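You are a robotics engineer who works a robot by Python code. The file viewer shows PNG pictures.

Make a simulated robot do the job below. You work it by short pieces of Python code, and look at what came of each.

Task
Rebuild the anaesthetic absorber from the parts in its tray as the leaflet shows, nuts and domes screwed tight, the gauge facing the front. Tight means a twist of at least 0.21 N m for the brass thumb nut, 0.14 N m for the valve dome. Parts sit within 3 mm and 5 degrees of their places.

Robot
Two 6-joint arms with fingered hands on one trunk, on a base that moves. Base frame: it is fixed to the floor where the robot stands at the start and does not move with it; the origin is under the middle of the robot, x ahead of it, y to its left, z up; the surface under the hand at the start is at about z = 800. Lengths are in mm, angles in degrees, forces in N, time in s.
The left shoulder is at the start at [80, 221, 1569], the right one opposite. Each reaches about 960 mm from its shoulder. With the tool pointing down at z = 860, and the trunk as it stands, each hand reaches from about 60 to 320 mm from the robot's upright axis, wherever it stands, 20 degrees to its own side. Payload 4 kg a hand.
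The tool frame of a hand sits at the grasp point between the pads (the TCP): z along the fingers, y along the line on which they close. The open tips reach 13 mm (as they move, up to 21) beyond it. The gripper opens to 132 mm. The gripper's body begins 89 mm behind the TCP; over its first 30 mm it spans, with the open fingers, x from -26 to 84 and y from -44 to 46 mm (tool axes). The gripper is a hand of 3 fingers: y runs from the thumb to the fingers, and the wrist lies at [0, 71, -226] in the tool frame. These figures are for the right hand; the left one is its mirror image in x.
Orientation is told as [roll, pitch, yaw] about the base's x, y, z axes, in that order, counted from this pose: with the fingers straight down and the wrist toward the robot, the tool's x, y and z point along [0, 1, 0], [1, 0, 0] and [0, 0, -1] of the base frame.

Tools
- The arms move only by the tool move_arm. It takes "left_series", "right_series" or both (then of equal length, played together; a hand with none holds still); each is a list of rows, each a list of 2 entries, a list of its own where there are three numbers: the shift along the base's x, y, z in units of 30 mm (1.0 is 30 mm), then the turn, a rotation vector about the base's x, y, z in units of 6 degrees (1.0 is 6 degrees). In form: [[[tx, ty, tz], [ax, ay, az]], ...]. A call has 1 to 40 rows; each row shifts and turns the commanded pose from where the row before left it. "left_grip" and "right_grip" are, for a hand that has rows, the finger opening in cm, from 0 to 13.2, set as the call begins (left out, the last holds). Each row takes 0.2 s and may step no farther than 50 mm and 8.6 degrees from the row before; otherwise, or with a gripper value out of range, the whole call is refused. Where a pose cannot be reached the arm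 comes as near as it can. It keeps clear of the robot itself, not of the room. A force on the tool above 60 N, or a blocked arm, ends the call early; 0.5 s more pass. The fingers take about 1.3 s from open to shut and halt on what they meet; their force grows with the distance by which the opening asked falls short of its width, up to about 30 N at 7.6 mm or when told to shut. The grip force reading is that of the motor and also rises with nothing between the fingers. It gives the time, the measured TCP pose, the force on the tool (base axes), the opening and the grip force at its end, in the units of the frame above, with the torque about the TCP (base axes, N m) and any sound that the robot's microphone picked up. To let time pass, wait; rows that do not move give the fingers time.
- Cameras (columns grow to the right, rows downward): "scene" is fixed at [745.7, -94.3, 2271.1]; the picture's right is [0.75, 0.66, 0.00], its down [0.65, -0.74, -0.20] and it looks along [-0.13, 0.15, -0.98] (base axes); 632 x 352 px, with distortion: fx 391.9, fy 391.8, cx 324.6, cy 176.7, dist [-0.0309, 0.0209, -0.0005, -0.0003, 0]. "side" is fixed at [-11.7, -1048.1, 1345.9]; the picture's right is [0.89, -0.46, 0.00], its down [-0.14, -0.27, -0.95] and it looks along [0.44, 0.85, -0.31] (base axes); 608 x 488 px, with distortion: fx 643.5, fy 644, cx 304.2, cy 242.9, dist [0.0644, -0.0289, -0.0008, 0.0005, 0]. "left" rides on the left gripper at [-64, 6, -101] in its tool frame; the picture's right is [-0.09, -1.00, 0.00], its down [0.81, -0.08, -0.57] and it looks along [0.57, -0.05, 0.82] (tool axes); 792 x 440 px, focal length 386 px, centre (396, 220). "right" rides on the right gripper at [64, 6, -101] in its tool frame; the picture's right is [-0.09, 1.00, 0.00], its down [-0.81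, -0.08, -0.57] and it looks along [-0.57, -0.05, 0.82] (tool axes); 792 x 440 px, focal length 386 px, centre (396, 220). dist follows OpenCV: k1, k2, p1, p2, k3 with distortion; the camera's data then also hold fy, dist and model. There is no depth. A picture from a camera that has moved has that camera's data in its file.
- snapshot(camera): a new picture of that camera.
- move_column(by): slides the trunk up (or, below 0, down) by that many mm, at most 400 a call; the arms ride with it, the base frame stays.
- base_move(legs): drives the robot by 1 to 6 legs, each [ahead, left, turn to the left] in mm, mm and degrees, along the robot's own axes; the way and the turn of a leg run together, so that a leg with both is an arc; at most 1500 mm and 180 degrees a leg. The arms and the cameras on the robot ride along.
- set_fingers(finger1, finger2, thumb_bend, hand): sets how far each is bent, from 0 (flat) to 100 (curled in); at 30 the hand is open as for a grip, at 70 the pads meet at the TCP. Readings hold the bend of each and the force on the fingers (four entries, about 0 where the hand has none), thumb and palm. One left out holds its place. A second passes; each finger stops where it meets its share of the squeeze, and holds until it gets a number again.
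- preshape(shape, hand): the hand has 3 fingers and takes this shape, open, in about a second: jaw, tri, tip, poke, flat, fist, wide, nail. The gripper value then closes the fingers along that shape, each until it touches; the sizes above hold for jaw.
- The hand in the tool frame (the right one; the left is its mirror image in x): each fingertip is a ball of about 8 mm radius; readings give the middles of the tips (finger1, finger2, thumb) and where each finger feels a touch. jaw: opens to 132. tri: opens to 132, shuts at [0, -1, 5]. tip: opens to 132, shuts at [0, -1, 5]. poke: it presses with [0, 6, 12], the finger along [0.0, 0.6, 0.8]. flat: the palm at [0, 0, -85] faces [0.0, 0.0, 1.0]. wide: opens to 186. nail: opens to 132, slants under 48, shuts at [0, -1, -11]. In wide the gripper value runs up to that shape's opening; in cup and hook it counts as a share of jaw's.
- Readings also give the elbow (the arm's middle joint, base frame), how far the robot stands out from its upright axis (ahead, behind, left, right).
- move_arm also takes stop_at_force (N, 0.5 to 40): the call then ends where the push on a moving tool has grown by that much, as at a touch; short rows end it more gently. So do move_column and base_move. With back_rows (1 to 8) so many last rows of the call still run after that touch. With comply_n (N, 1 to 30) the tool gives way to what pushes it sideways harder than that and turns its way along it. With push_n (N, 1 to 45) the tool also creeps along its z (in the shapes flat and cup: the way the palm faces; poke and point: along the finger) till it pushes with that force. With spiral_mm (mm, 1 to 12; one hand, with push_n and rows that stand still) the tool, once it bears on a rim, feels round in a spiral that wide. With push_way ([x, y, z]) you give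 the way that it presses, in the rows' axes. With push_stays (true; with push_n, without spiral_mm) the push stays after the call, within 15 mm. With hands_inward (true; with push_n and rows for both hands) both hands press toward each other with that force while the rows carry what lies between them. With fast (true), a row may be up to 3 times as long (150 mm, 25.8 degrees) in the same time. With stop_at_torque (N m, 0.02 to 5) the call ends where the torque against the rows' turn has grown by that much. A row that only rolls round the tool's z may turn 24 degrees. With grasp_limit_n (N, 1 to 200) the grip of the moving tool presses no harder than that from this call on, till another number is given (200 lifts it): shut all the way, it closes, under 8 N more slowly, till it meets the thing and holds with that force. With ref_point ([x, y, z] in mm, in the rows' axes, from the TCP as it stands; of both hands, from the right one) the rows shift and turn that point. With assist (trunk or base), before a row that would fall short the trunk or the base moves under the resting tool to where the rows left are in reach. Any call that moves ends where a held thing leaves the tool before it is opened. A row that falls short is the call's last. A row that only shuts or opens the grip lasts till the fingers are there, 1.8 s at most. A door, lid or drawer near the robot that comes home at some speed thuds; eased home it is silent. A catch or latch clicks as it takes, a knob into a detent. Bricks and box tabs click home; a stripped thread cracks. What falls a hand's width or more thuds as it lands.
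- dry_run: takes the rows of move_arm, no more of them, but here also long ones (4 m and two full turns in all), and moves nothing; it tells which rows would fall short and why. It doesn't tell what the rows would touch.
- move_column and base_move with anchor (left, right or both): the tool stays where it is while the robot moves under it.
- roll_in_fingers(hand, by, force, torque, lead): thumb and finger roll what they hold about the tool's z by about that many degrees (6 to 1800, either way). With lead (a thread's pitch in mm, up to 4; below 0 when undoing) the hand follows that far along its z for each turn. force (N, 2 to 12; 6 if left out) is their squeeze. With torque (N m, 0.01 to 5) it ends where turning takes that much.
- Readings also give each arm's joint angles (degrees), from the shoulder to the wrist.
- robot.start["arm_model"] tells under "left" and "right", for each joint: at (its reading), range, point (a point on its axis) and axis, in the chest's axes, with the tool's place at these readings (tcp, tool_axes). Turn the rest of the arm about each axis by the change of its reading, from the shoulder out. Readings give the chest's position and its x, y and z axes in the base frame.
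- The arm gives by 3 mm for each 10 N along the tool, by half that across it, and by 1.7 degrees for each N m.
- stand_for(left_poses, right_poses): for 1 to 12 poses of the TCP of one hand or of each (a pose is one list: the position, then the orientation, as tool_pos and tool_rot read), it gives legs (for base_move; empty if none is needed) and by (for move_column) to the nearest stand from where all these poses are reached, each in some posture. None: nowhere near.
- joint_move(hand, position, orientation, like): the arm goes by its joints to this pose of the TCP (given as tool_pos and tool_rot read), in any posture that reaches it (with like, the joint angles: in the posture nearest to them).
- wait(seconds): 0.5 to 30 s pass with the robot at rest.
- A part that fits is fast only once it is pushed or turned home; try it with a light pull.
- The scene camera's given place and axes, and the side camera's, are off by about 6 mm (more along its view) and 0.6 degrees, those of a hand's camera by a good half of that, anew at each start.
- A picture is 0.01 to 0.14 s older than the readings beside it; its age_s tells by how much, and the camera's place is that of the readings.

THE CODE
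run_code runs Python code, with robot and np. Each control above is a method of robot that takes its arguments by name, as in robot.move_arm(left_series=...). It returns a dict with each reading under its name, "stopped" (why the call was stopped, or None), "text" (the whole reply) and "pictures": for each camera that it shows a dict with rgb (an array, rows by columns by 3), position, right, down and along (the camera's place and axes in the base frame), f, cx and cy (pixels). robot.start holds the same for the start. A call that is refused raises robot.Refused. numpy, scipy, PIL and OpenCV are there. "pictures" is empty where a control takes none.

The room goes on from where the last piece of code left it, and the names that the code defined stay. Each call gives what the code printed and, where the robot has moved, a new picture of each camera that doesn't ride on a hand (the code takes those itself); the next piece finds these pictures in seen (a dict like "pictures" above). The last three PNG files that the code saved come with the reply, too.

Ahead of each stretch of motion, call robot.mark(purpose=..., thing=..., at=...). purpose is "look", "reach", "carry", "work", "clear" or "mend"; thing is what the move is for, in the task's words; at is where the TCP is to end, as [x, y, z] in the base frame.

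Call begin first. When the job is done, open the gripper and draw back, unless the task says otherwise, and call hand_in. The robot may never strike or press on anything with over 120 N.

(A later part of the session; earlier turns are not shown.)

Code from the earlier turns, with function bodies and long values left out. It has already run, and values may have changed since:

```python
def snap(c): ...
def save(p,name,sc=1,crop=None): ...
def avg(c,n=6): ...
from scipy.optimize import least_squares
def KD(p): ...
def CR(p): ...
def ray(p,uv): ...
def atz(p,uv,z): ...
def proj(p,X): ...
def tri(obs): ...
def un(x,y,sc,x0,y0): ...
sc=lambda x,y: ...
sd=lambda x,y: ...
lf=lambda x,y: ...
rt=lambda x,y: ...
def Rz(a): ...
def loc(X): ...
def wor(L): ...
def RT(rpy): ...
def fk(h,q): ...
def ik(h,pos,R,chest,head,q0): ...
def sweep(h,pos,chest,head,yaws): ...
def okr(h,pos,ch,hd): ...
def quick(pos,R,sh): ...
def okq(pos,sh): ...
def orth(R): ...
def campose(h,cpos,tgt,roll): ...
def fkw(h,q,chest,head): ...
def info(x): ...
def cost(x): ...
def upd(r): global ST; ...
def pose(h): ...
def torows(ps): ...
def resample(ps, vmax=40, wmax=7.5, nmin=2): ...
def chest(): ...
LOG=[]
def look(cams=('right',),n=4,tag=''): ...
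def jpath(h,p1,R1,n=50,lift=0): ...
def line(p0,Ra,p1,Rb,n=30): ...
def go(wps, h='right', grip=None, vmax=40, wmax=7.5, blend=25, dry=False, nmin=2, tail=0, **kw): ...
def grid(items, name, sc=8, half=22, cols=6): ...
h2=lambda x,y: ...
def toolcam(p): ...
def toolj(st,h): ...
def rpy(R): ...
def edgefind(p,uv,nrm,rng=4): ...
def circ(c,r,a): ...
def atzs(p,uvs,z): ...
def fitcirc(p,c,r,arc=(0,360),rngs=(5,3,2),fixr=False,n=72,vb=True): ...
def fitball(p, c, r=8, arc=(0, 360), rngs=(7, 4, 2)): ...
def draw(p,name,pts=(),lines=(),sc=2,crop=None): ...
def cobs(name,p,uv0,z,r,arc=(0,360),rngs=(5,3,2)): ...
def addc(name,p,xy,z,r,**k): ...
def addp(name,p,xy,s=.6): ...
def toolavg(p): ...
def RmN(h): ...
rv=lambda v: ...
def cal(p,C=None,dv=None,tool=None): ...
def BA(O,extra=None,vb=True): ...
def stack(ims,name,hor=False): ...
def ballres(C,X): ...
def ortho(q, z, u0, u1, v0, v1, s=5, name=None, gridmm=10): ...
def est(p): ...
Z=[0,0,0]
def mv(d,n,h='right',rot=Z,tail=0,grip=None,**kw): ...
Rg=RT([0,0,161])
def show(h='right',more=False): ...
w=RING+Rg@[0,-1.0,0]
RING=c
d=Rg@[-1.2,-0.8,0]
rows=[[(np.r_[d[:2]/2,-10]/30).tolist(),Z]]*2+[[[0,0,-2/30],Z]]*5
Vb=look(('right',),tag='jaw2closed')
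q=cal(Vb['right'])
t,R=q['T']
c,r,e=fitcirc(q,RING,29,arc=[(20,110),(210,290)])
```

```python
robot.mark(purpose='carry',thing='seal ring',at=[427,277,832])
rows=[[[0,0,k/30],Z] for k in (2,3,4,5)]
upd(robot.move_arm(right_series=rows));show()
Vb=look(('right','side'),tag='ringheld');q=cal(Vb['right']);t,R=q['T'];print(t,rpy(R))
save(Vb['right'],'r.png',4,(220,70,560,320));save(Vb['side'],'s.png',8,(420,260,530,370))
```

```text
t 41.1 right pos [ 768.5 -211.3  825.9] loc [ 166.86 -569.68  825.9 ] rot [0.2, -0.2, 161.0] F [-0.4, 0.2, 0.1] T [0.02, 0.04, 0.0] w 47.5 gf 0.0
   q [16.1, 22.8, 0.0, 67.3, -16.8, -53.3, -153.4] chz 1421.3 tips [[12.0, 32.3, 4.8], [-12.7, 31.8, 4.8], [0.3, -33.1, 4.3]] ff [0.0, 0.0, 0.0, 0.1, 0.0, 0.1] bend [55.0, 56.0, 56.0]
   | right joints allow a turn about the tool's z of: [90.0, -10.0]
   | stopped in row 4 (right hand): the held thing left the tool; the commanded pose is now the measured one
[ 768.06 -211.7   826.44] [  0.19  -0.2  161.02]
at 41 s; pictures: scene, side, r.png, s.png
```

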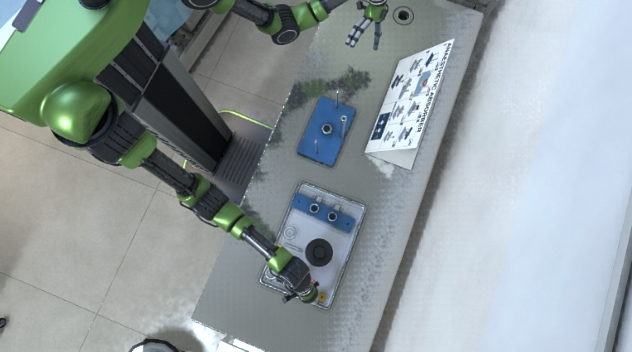

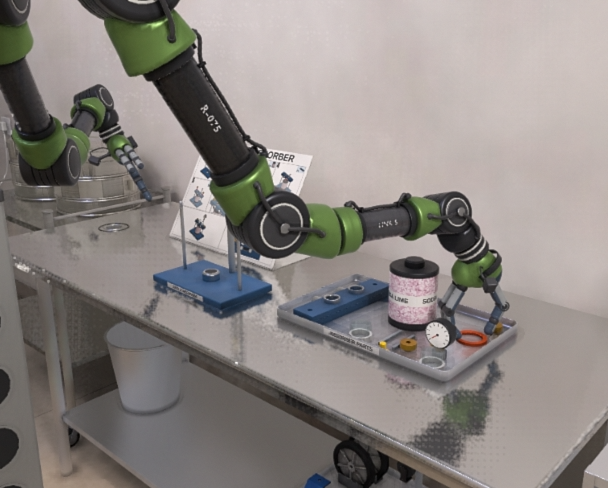

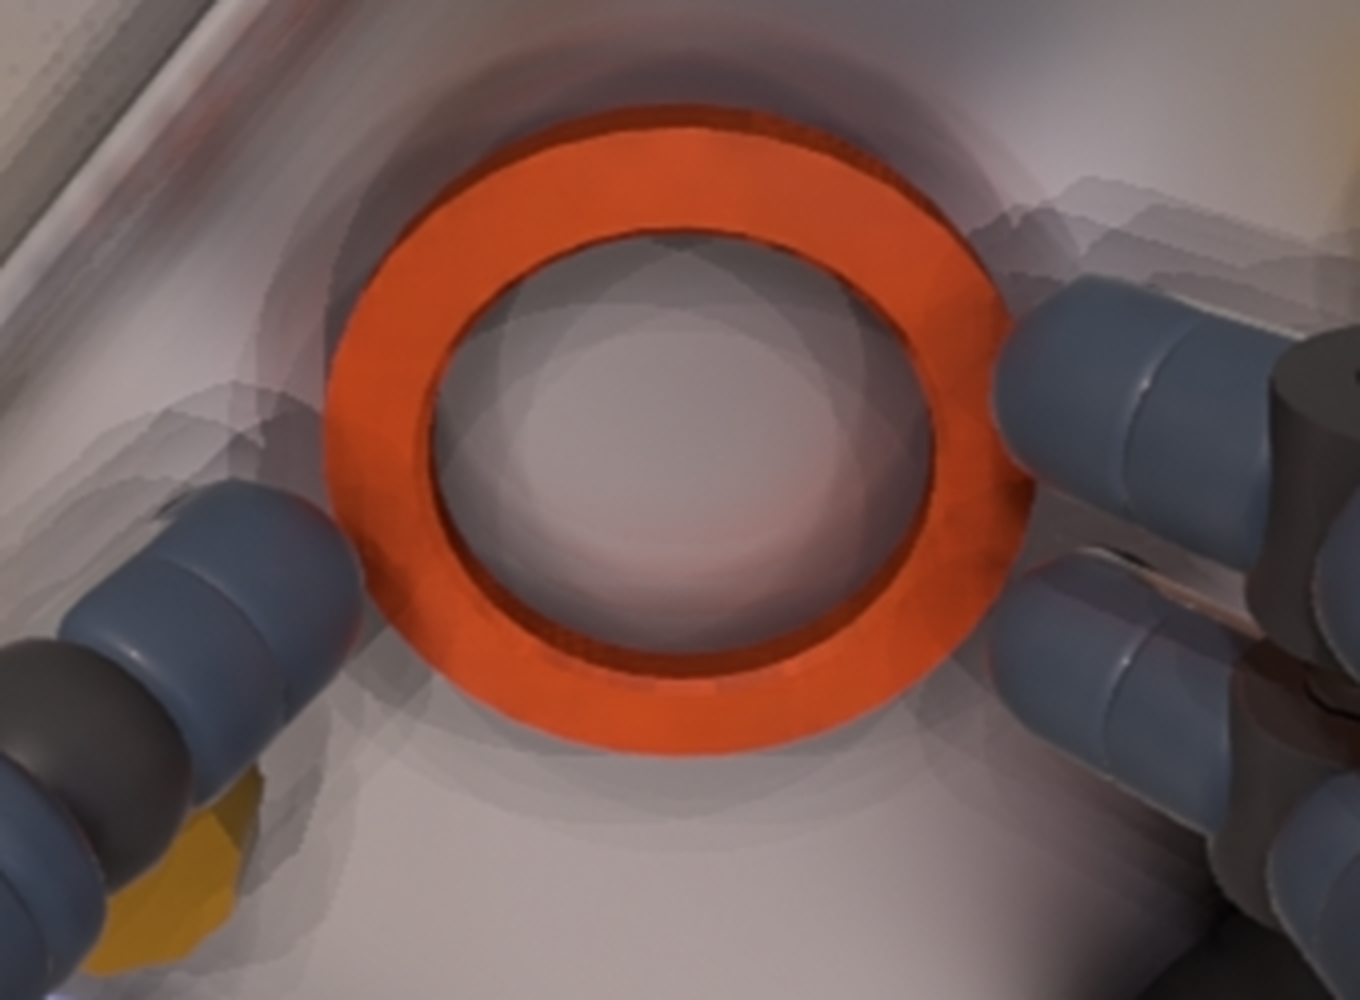

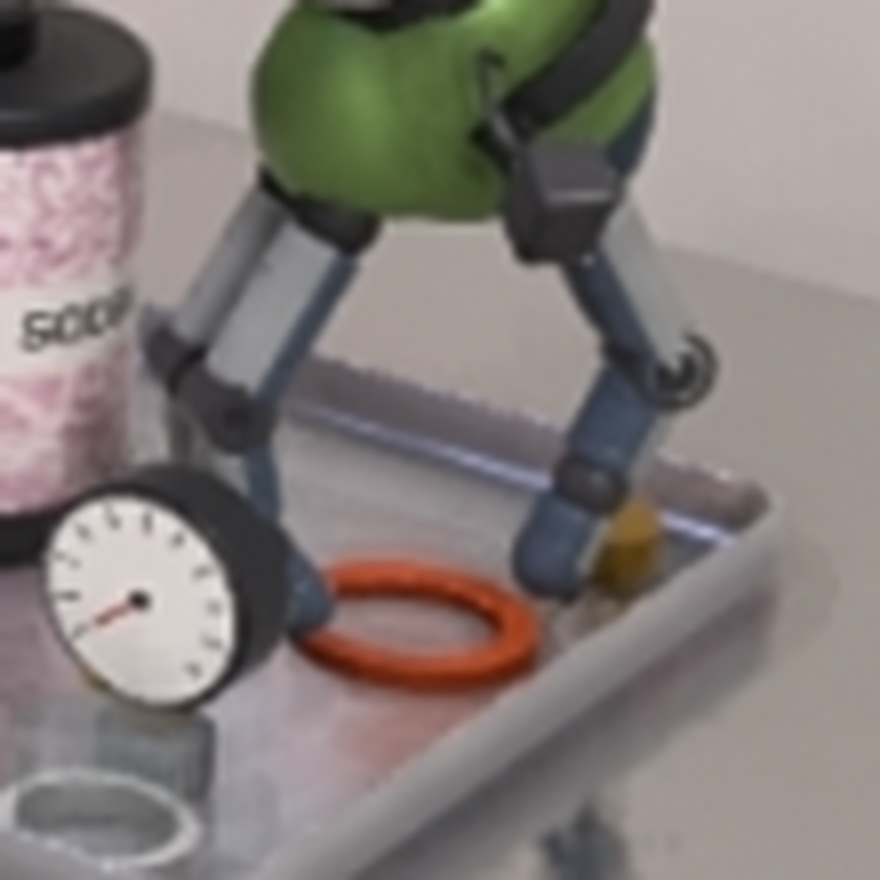

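```python
def bytag(t): return [l for l in LOG if l['tag']==t][-1]
for tg in ['naildown','naildown2','jaw2down','jaw2closed','ringheld']:
    q=cal(bytag(tg)['right']);t,R=q['T']
    best=[]
    for z in (809,810,811):
        c,r,e=fitcirc(q,np.r_[RING[:2],z]+[0,0,0],29,arc=[(20,110),(215,285)],rngs=(4,2,2),vb=False);best.append((z,round(r,2)))
    c,r,e=fitcirc(q,np.r_[RING[:2],810],29,arc=[(20,110),(215,285)],rngs=(4,2,2),vb=False)
    a=np.radians(np.linspace(225,275,15));uv=proj(q,circ(c-[0,0,5],r,a));nr=np.tile([0,1.],(15,1))
    e2,ok=edgefind(q,uv,nr,3)
    zz=[least_squares(lambda z:np.linalg.norm(atz(q,u,z[0])[:2]-c[:2])-r,[805]).x[0] for u in e2[ok]]
    print(tg,best,'thick',810-np.median(zz),'tool',t)
ims=[draw(bytag(tg)['right'],None,sc=8,crop=cr) for tg,cr in [('nail2',(270,200,370,280)),('nail2',(415,160,515,240)),('jaw2down',(220,180,320,260)),('jaw2down',(480,190,580,270))]]
stack(ims[:2],'a.png',True);stack(ims[2:],'b.png',True)
```

```text
naildown [(809, np.float64(29.79)), (810, np.float64(29.44)), (811, np.float64(29.11))] thick 6.265513446833211 tool [ 765.25 -211.02  806.87]
naildown2 [(809, np.float64(29.76)), (810, np.float64(29.43)), (811, np.float64(29.09))] thick 5.945618058816876 tool [ 768.13 -212.55  805.91]
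jaw2down [(809, np.float64(29.33)), (810, np.float64(29.05)), (811, np.float64(28.77))] thick 5.67617898906019 tool [ 769.99 -211.35  818.22]
jaw2closed [(809, np.float64(29.27)), (810, np.float64(28.99)), (811, np.float64(28.69))] thick 5.679747443904944 tool [ 770.16 -211.27  818.26]
ringheld [(809, np.float64(29.55)), (810, np.float64(29.28)), (811, np.float64(29.01))] thick 5.760528492782441 tool [ 768.06 -211.7   826.44]
at 41 s; pictures: a.png, b.png
```

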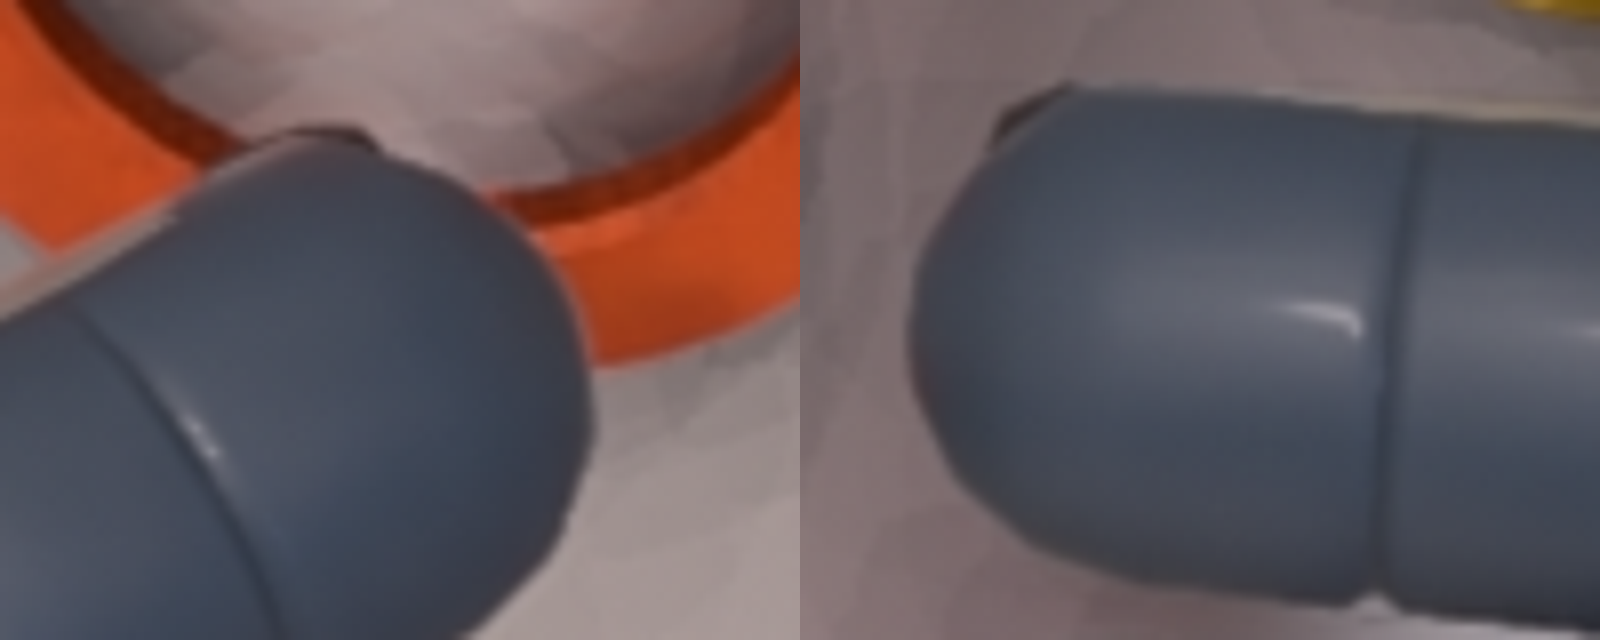

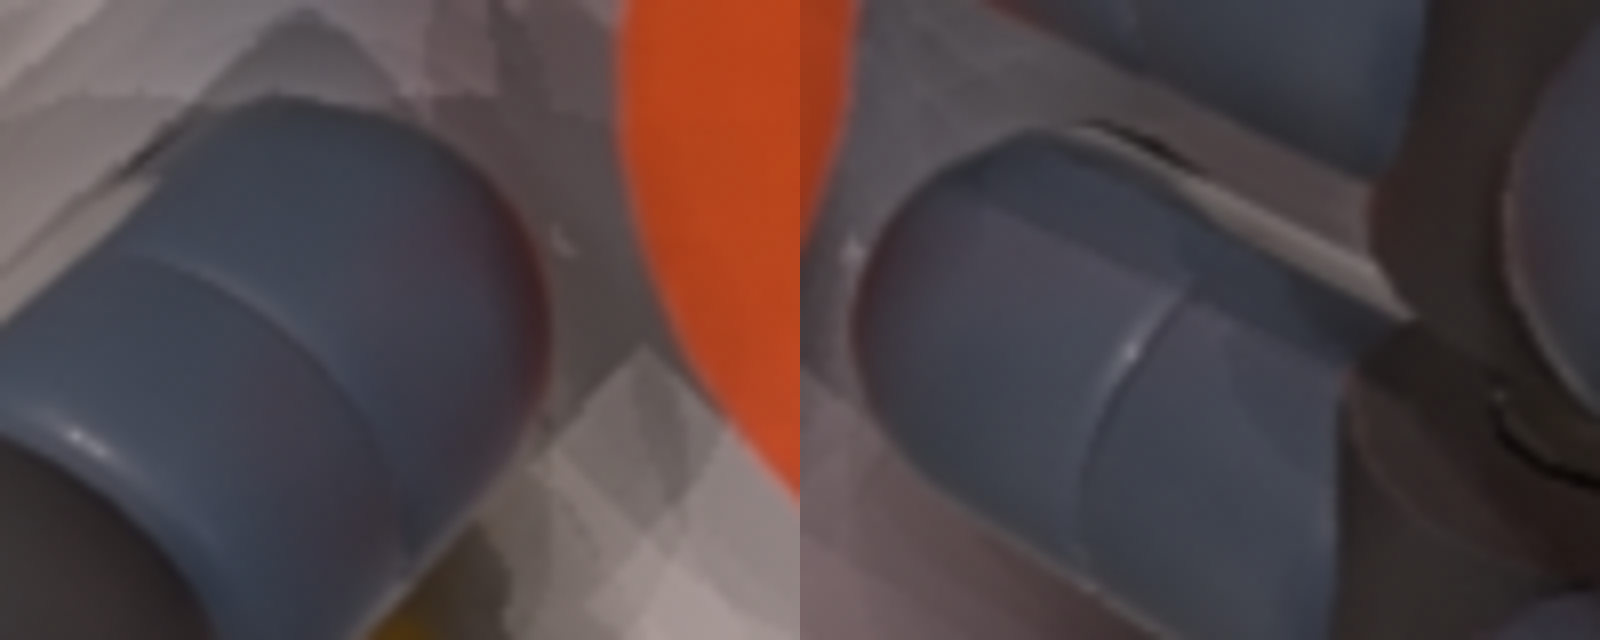

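```python
robot.mark(purpose='mend',thing='seal ring',at=[769,-212,818])
q=cal(bytag('ringheld')['right']);t,R=q['T'];c,r,e=fitcirc(q,RING,29,arc=[(20,110),(215,285)],fixr=True);RING=c;d=R.T@(c-t);print(d)
dd=R@[d[0],d[1]-0.8,0]
rows=[[(np.r_[dd[:2],0]/30).tolist(),Z],[Z,Z]]+[[[0,0,-2.5/30],Z]]*4
upd(robot.move_arm(right_series=rows,right_grip=5.85,stop_at_force=3));show()
mv(Z,5,grip=5.2,grasp_limit_n=1.2,push_n=3)
```

```text
circ c [ 767.89 -211.49  810.  ] loc [ 166.22 -569.67  810.  ] r 29.00 n 32 mad 0.27
[-0.19  0.18 16.44]
t 43.3 right pos [ 770.1 -211.9  818.2] loc [ 168.19 -570.76  818.2 ] rot [0.2, -0.2, 161.0] F [0.1, -1.0, 0.2] T [-0.01, 0.0, 0.03] w 58.3 gf 0.1
   q [16.1, 23.1, 0.0, 65.6, -17.1, -52.1, -152.9] chz 1421.6 tips [[12.2, 36.8, 5.0], [-13.2, 37.5, 4.4], [-0.6, -38.2, 3.8]] ff [0.0, 0.1, 0.1, 0.0, 0.1, 0.0] bend [52.0, 52.0, 52.0]
   | right joints allow a turn about the tool's z of: [80.0, -10.0]
   | stopped in row 6 (right hand): the force on the tool changed by as much as was asked; the commanded pose now lies on the row's line, as far along as the tool got
t 45.0 right pos [ 769.6 -212.4  818. ] loc [ 167.55 -571.08  818.  ] rot [0.2, -0.1, 161.0] F [0.5, -0.5, 3.7] T [-0.02, 0.03, 0.0] w 55.4 gf 0.9
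   q [16.2, 23.1, 0.0, 65.5, -17.1, -51.9, -152.9] chz 1422.4 tips [[11.8, 35.8, 4.6], [-12.6, 35.9, 4.6], [0.2, -37.4, 4.7]] ff [1.0, 1.0, 0.0, 0.0, 1.4, 0.1] bend [53.0, 53.0, 53.0]
   | right_mean force: [-0.1, -0.27, 3.39]
   | right_touch: [[10.3, 36.5, 14.8], [-12.9, 35.9, 14.9], [-2.0, -39.3, 13.6]]
   | right joints allow a turn about the tool's z of: [80.0, -10.0]
at 45 s; pictures: scene, side
```

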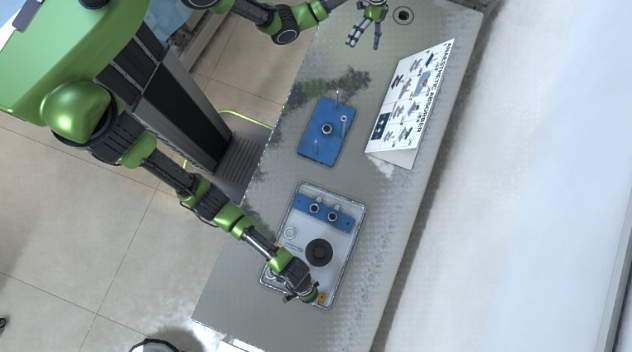

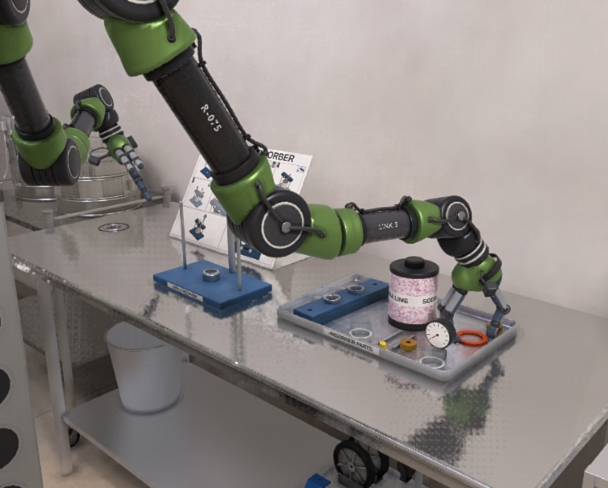

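```python
mv(Z,7,push_n=1,grasp_limit_n=1.5)
Vb=look(('right',),tag='jaw3closed');save(Vb['right'],'r.png',4,(220,100,560,320))
```

```text
t 46.6 right pos [ 769.7 -212.3  818.2] loc [ 167.68 -571.01  818.2 ] rot [0.2, -0.1, 161.0] F [-0.3, -0.4, 1.7] T [0.0, 0.0, -0.05] w 51.1 gf 0.6
   q [16.2, 23.1, 0.0, 65.6, -17.1, -52.0, -152.9] chz 1422.5 tips [[12.3, 34.0, 5.7], [-12.2, 34.0, 4.7], [0.2, -33.8, 3.1]] ff [0.6, 0.4, 0.1, 0.0, 1.7, 0.1] bend [54.0, 54.0, 55.0]
   | right_mean force: [0.0, -0.38, 1.6]
   | right_touch: [[7.7, 30.4, 10.7], [-11.0, 31.2, 10.9], [-1.5, -33.4, 12.1]]
   | right joints allow a turn about the tool's z of: [80.0, -10.0]
at 47 s; pictures: scene, side, r.png
```

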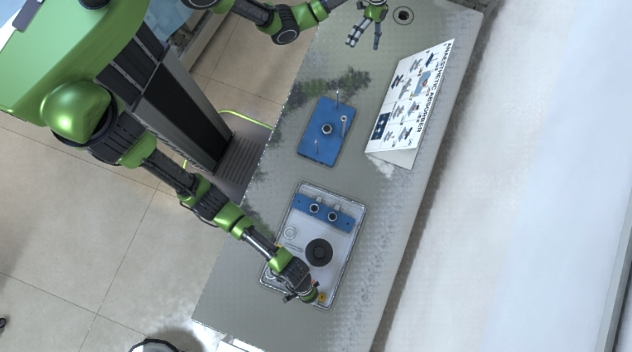

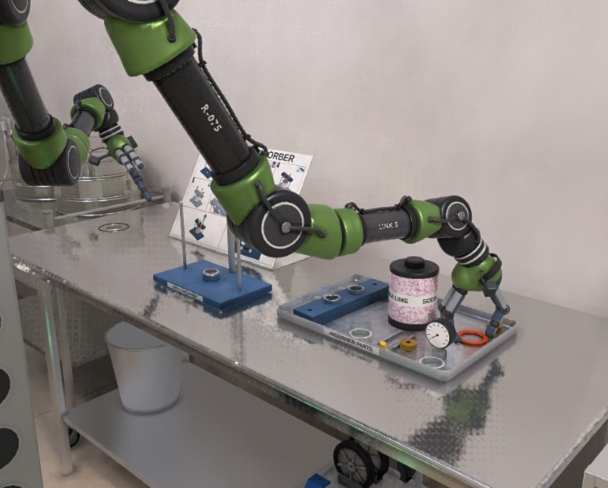

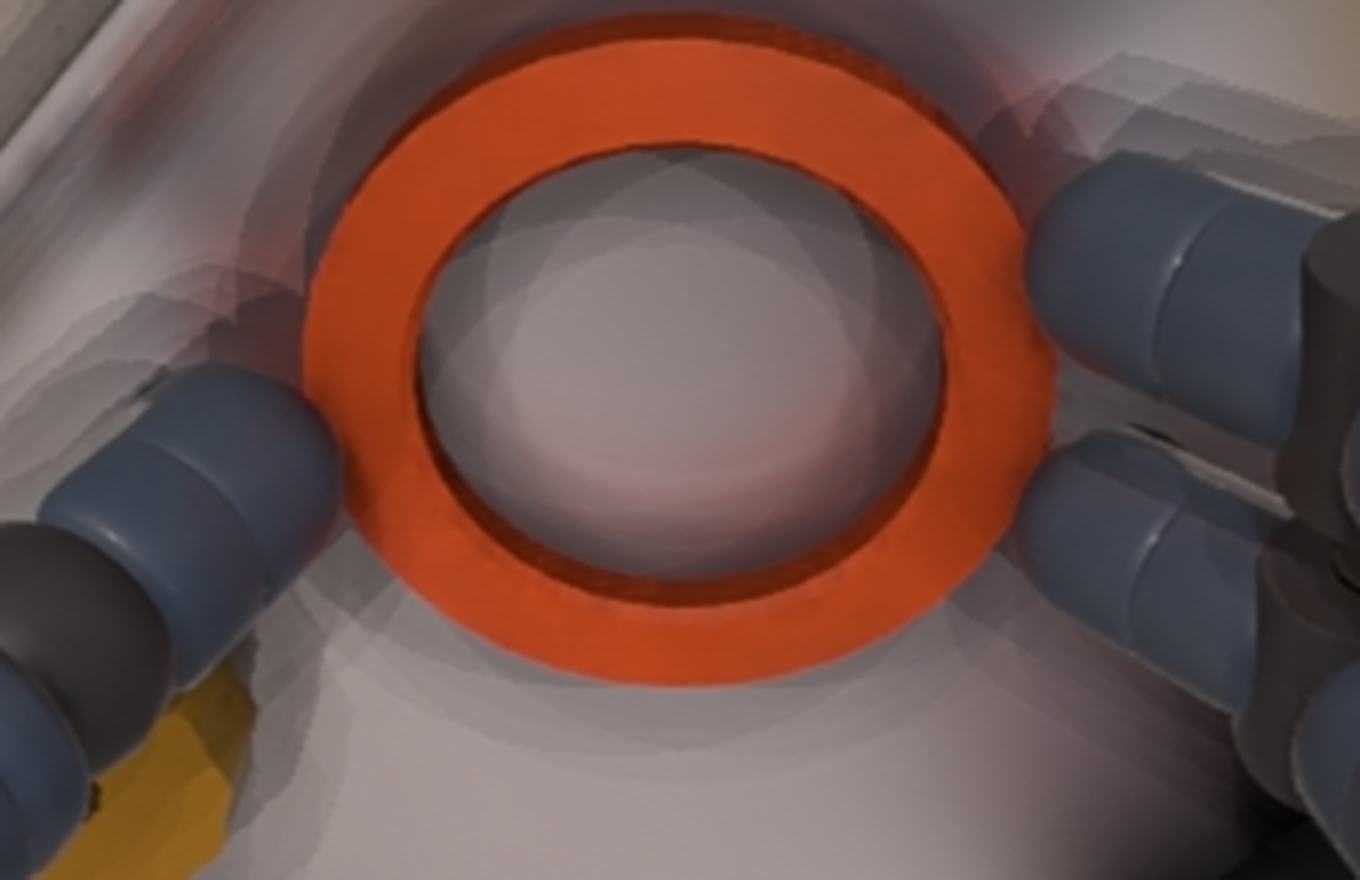

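```python
robot.mark(purpose='carry',thing='seal ring',at=[427,277,832])
rows=[[[0,0,k/30],Z] for k in (1.5,2.5,3,4)]
upd(robot.move_arm(right_series=rows));show()
Vb=look(('right','side'),tag='ringheld2');q=cal(Vb['right']);t,R=q['T'];print(t,rpy(R))
save(Vb['right'],'r.png',4,(220,70,560,320))
```

```text
t 47.8 right pos [ 769.4 -211.6  822.7] loc [ 167.62 -570.25  822.7 ] rot [0.2, -0.2, 161.0] F [-0.6, -0.4, 0.8] T [-0.01, -0.02, 0.02] w 51.8 gf 0.1
   q [16.2, 23.0, 0.0, 66.6, -16.9, -52.8, -153.2] chz 1421.9 tips [[12.3, 34.0, 5.7], [-12.2, 34.0, 4.7], [0.0, -34.7, 4.5]] ff [0.0, 0.0, 0.1, 0.1, 0.0, 0.1] bend [54.0, 54.0, 54.0]
   | right joints allow a turn about the tool's z of: [90.0, -10.0]
   | stopped in row 4 (right hand): the held thing left the tool; the commanded pose is now the measured one
[ 768.69 -212.11  823.32] [  0.25  -0.16 161.08]
at 48 s; pictures: scene, side, r.png
```

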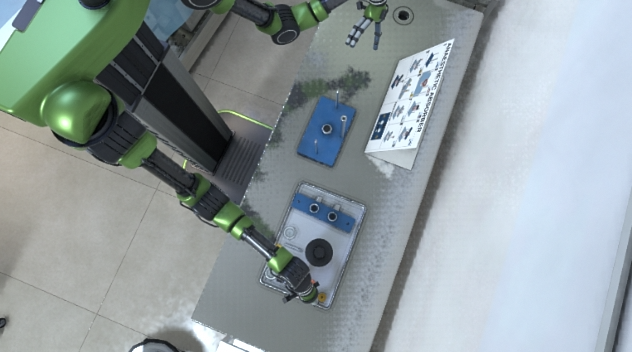

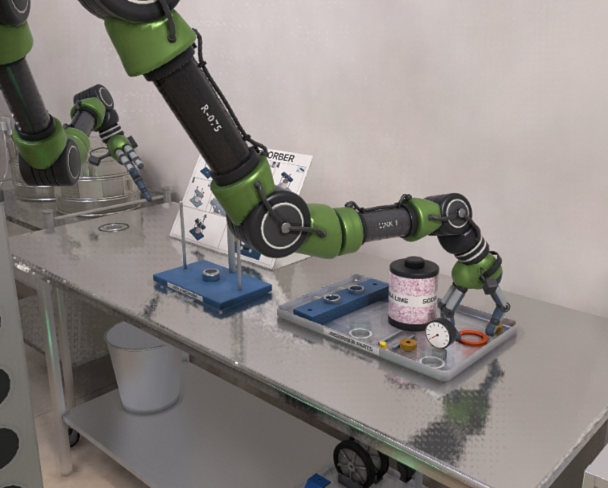

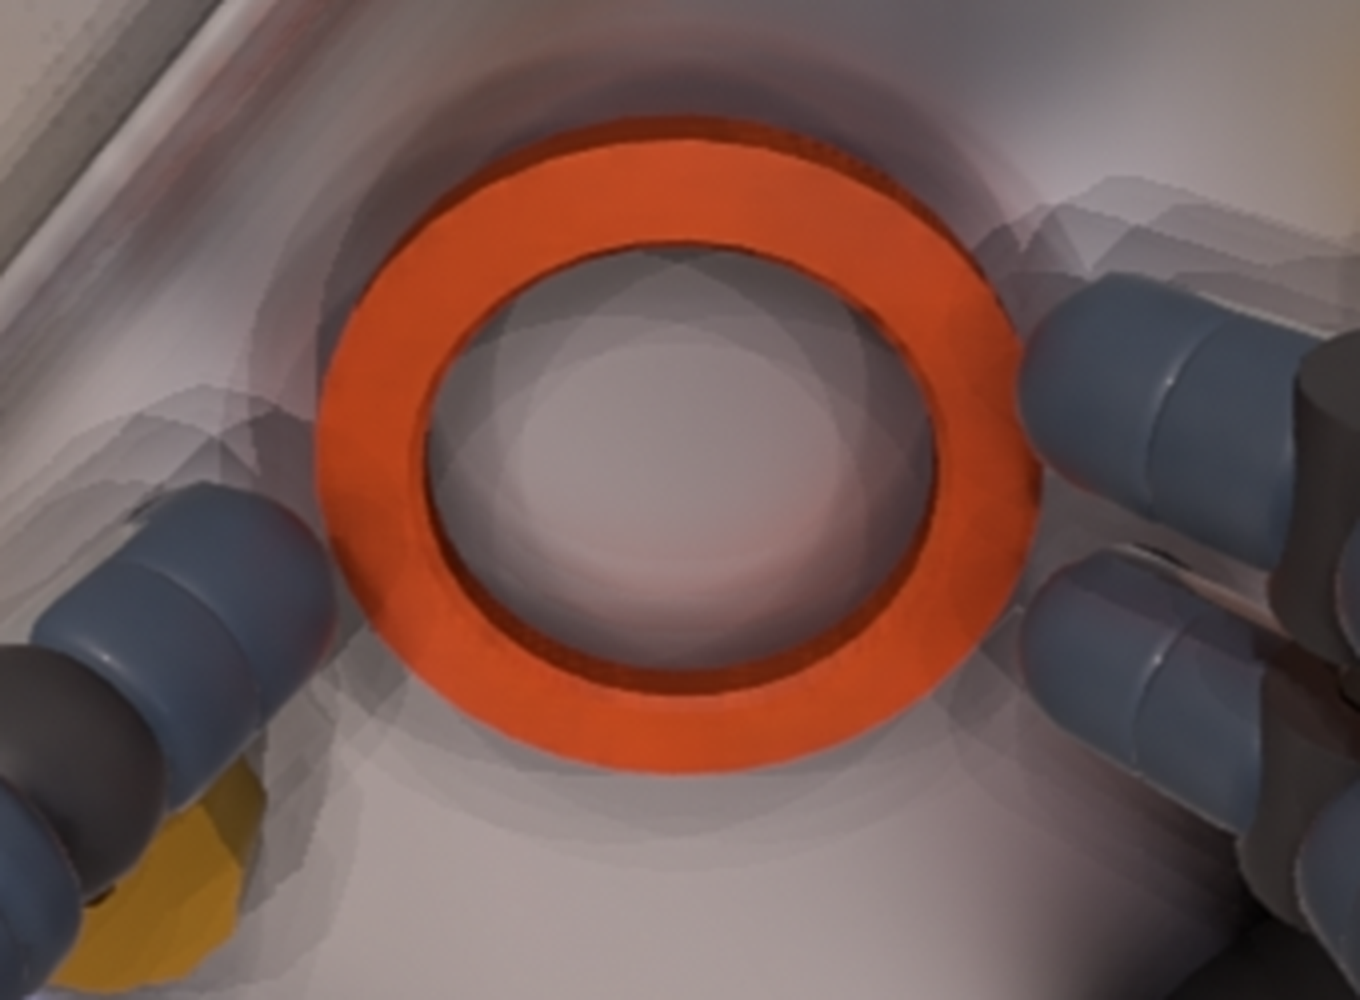

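```python
robot.mark(purpose='mend',thing='seal ring',at=[768,-212,826])
mv([0,0,30],3,grasp_limit_n=6)
upd(robot.set_fingers(finger1=0,finger2=0,thumb_bend=0,hand='right'));show()
Vb=look(('right','side'),tag='flat');q=cal(Vb['right']);t,R=q['T'];print(t,rpy(R))
draw(q,'r.png',[proj(q,[t+R@x for x in q['tips']])]);save(Vb['side'],'s.png',8,(420,230,530,360))
```

```text
t 48.9 right pos [ 768.3 -213.3  850.8] loc [ 166.03 -571.52  850.8 ] rot [0.3, -0.2, 161.0] F [-1.2, 0.3, 0.1] T [0.02, -0.01, 0.0] w 51.8 gf 0.1
   q [16.2, 22.4, 0.0, 72.3, -15.9, -57.8, -155.1] chz 1421.9 tips [[12.3, 34.0, 5.7], [-12.2, 34.0, 4.7], [0.0, -34.7, 4.5]] ff [0.1, 0.0, 0.1, 0.0, 0.1, 0.1] bend [54.0, 54.0, 54.0]
   | right joints allow a turn about the tool's z of: [100.0, -10.0]
t 50.3 right pos [ 769.1 -212.5  852.4] loc [ 167.05 -571.01  852.4 ] rot [0.2, -0.2, 161.0] F [0.3, 0.5, -0.1] T [0.01, 0.02, 0.0] w 104.0 gf 0.0
   q [16.2, 22.4, 0.0, 72.4, -15.9, -57.8, -155.1] chz 1421.9 tips [[12.1, 54.5, 5.1], [-12.8, 54.8, 4.4], [0.4, -64.3, 1.9]] ff [0.0, 0.1, 0.1, 0.0, 0.1, 0.0] bend [42.0, 41.0, 40.0]
   | right_mean force: [-0.14, 0.1, 0.24]
[ 768.08 -212.7   853.13] [  0.2   -0.15 161.04]
at 50 s; pictures: scene, side, r.png, s.png
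```

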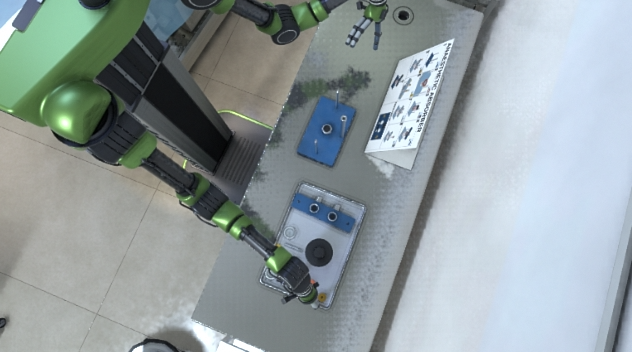

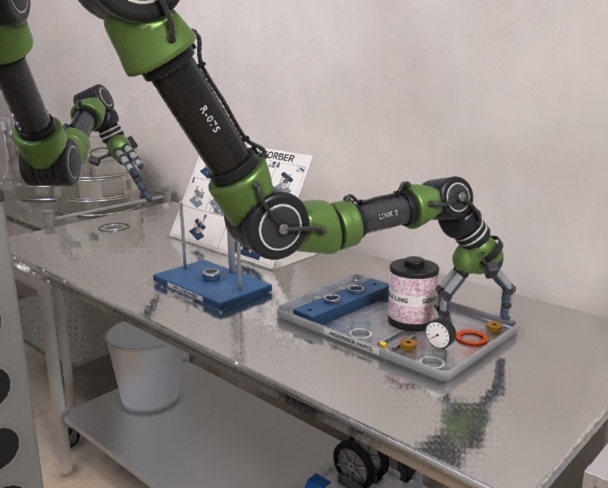

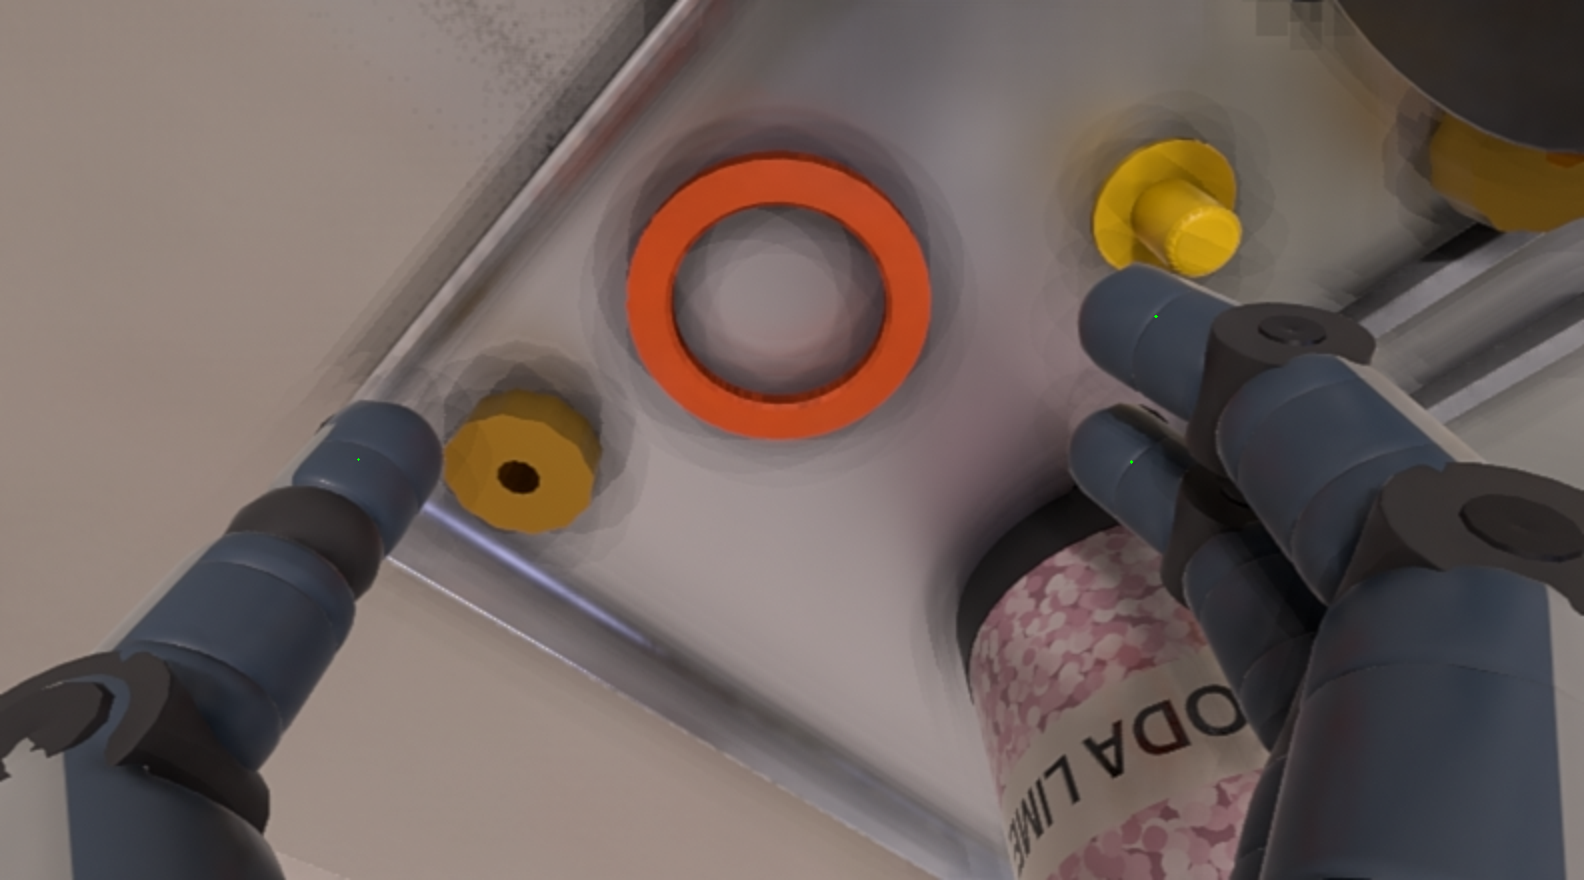

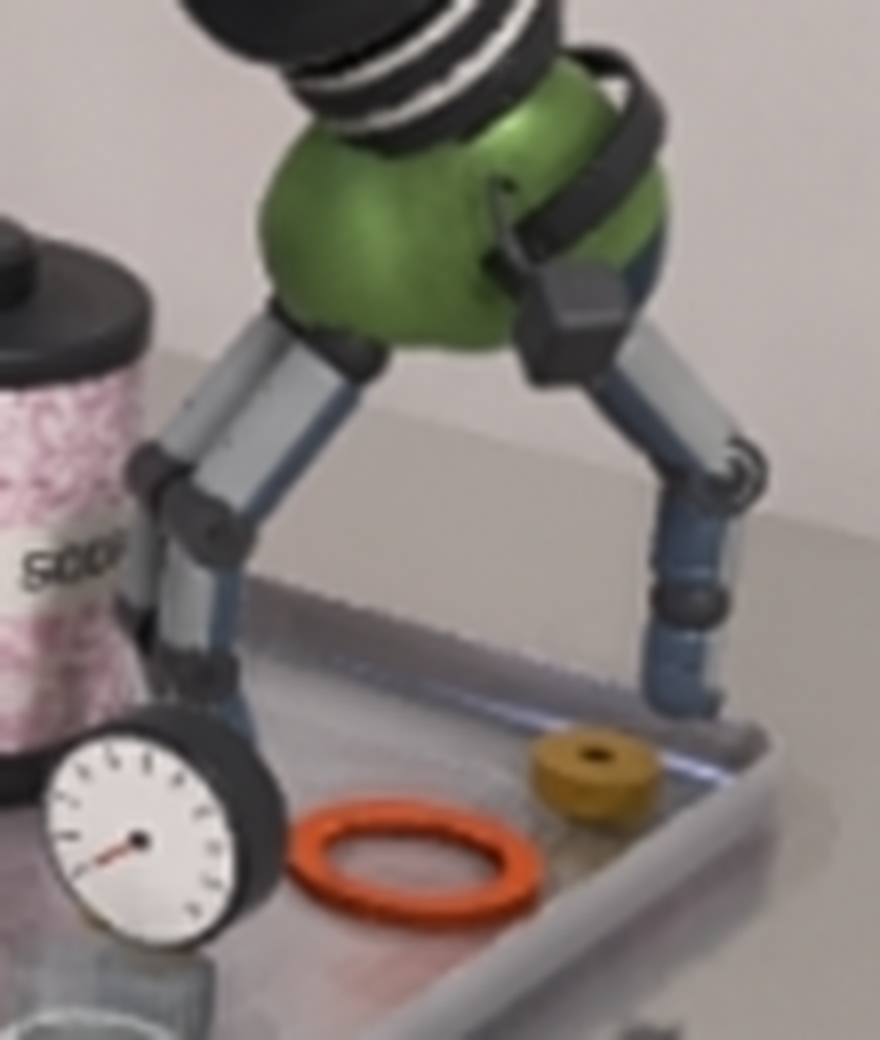

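```python
upd(robot.wait(seconds=1.5));show()
Vb=look(('right','side'),tag='flat');q=cal(Vb['right']);t,R=q['T'];print(t,rpy(R))
draw(q,'r.png',[proj(q,[t+R@x for x in q['tips']])]);save(Vb['side'],'s.png',8,(420,230,530,360))
```

```text
t 51.8 right pos [ 769.  -212.5  852.3] loc [ 166.95 -570.98  852.3 ] rot [0.2, -0.2, 161.0] F [-0.3, -0.2, 0.8] T [0.01, -0.01, 0.01] w 145.2 gf 0.1
   q [16.2, 22.4, 0.0, 72.4, -15.9, -57.8, -155.1] chz 1421.9 tips [[12.1, 79.7, -0.4], [-12.4, 81.7, -0.9], [0.0, -79.6, -0.4]] ff [0.0, 0.0, 0.1, 0.0, 0.1, 0.1] bend [25.0, 24.0, 34.0]
   | right_mean force: [0.01, -0.05, 0.12]
[ 768.02 -212.69  853.03] [  0.2   -0.15 161.04]
at 52 s; pictures: scene, side, r.png, s.png
```

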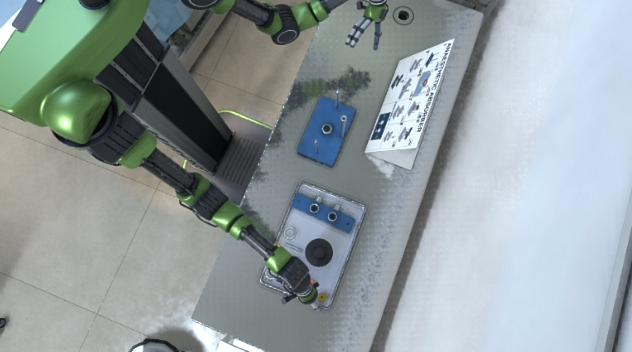

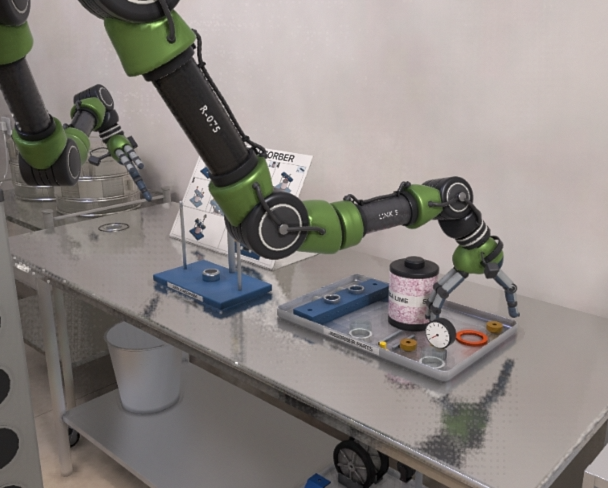

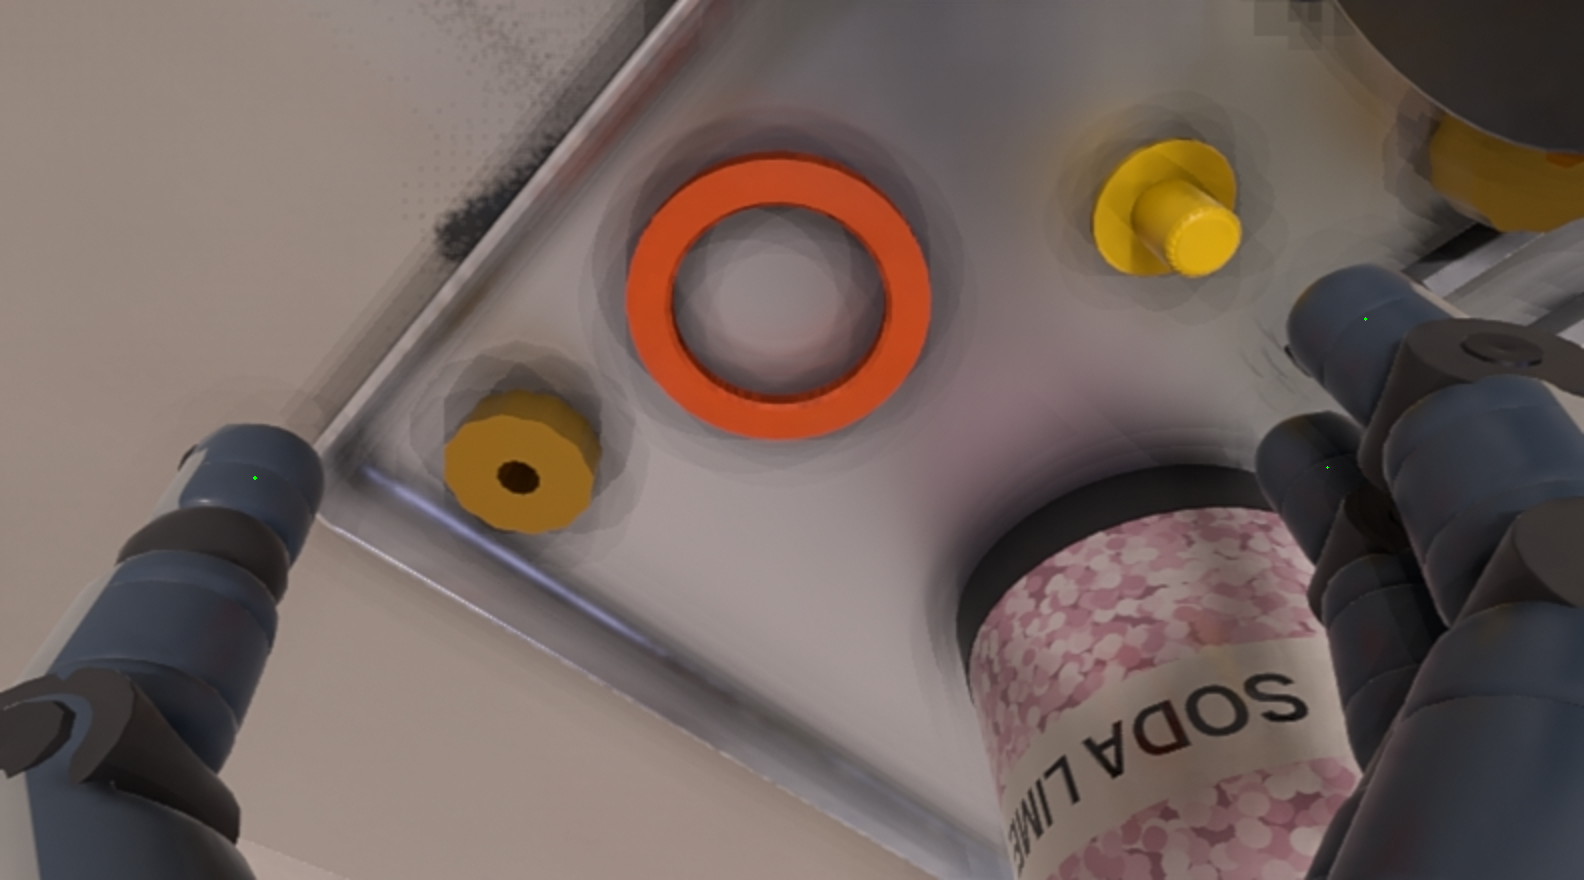

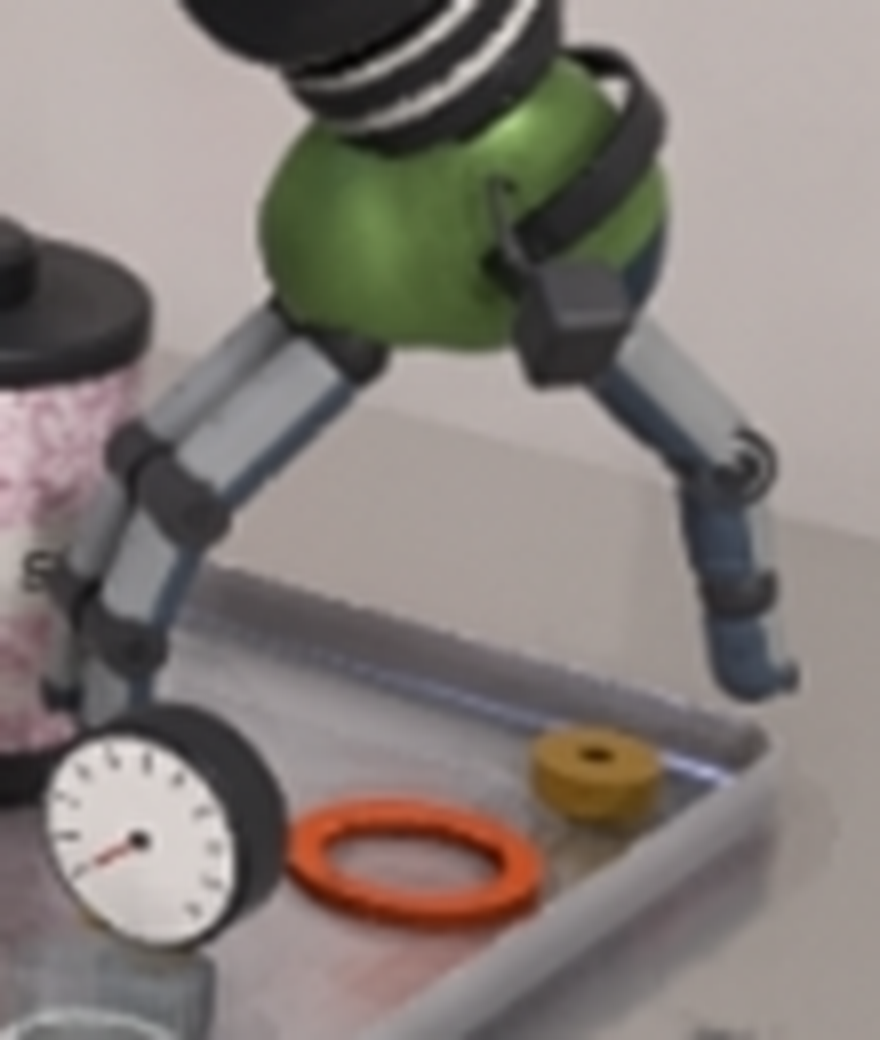

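```python
mv([0,0,0],3,grip=6.0,grasp_limit_n=12)
Vb=look(('right','side','scene'),tag='back');q=cal(Vb['right']);t,R=q['T'];print(t,rpy(R))
draw(q,'r.png',[proj(q,[t+R@x for x in q['tips']])]);save(Vb['side'],'s.png',8,(390,230,530,380))
```

```text
t 53.8 right pos [ 769.1 -212.5  852.3] loc [ 167.05 -571.01  852.3 ] rot [0.2, -0.2, 161.0] F [0.3, 0.1, 0.2] T [-0.03, 0.02, -0.01] w 59.3 gf 0.0
   q [16.2, 22.4, 0.0, 72.4, -15.9, -57.8, -155.1] chz 1421.9 tips [[12.0, 37.8, 4.3], [-12.0, 38.4, 5.3], [0.1, -38.9, 4.0]] ff [0.0, 0.0, 0.1, 0.1, 0.0, 0.0] bend [52.0, 52.0, 52.0]
   | right_mean force: [0.12, -0.15, 0.08]
   | right joints allow a turn about the tool's z of: [100.0, -10.0]
[ 768.08 -212.7   853.08] [  0.2   -0.15 161.04]
at 54 s; pictures: scene, side, r.png, s.png
```

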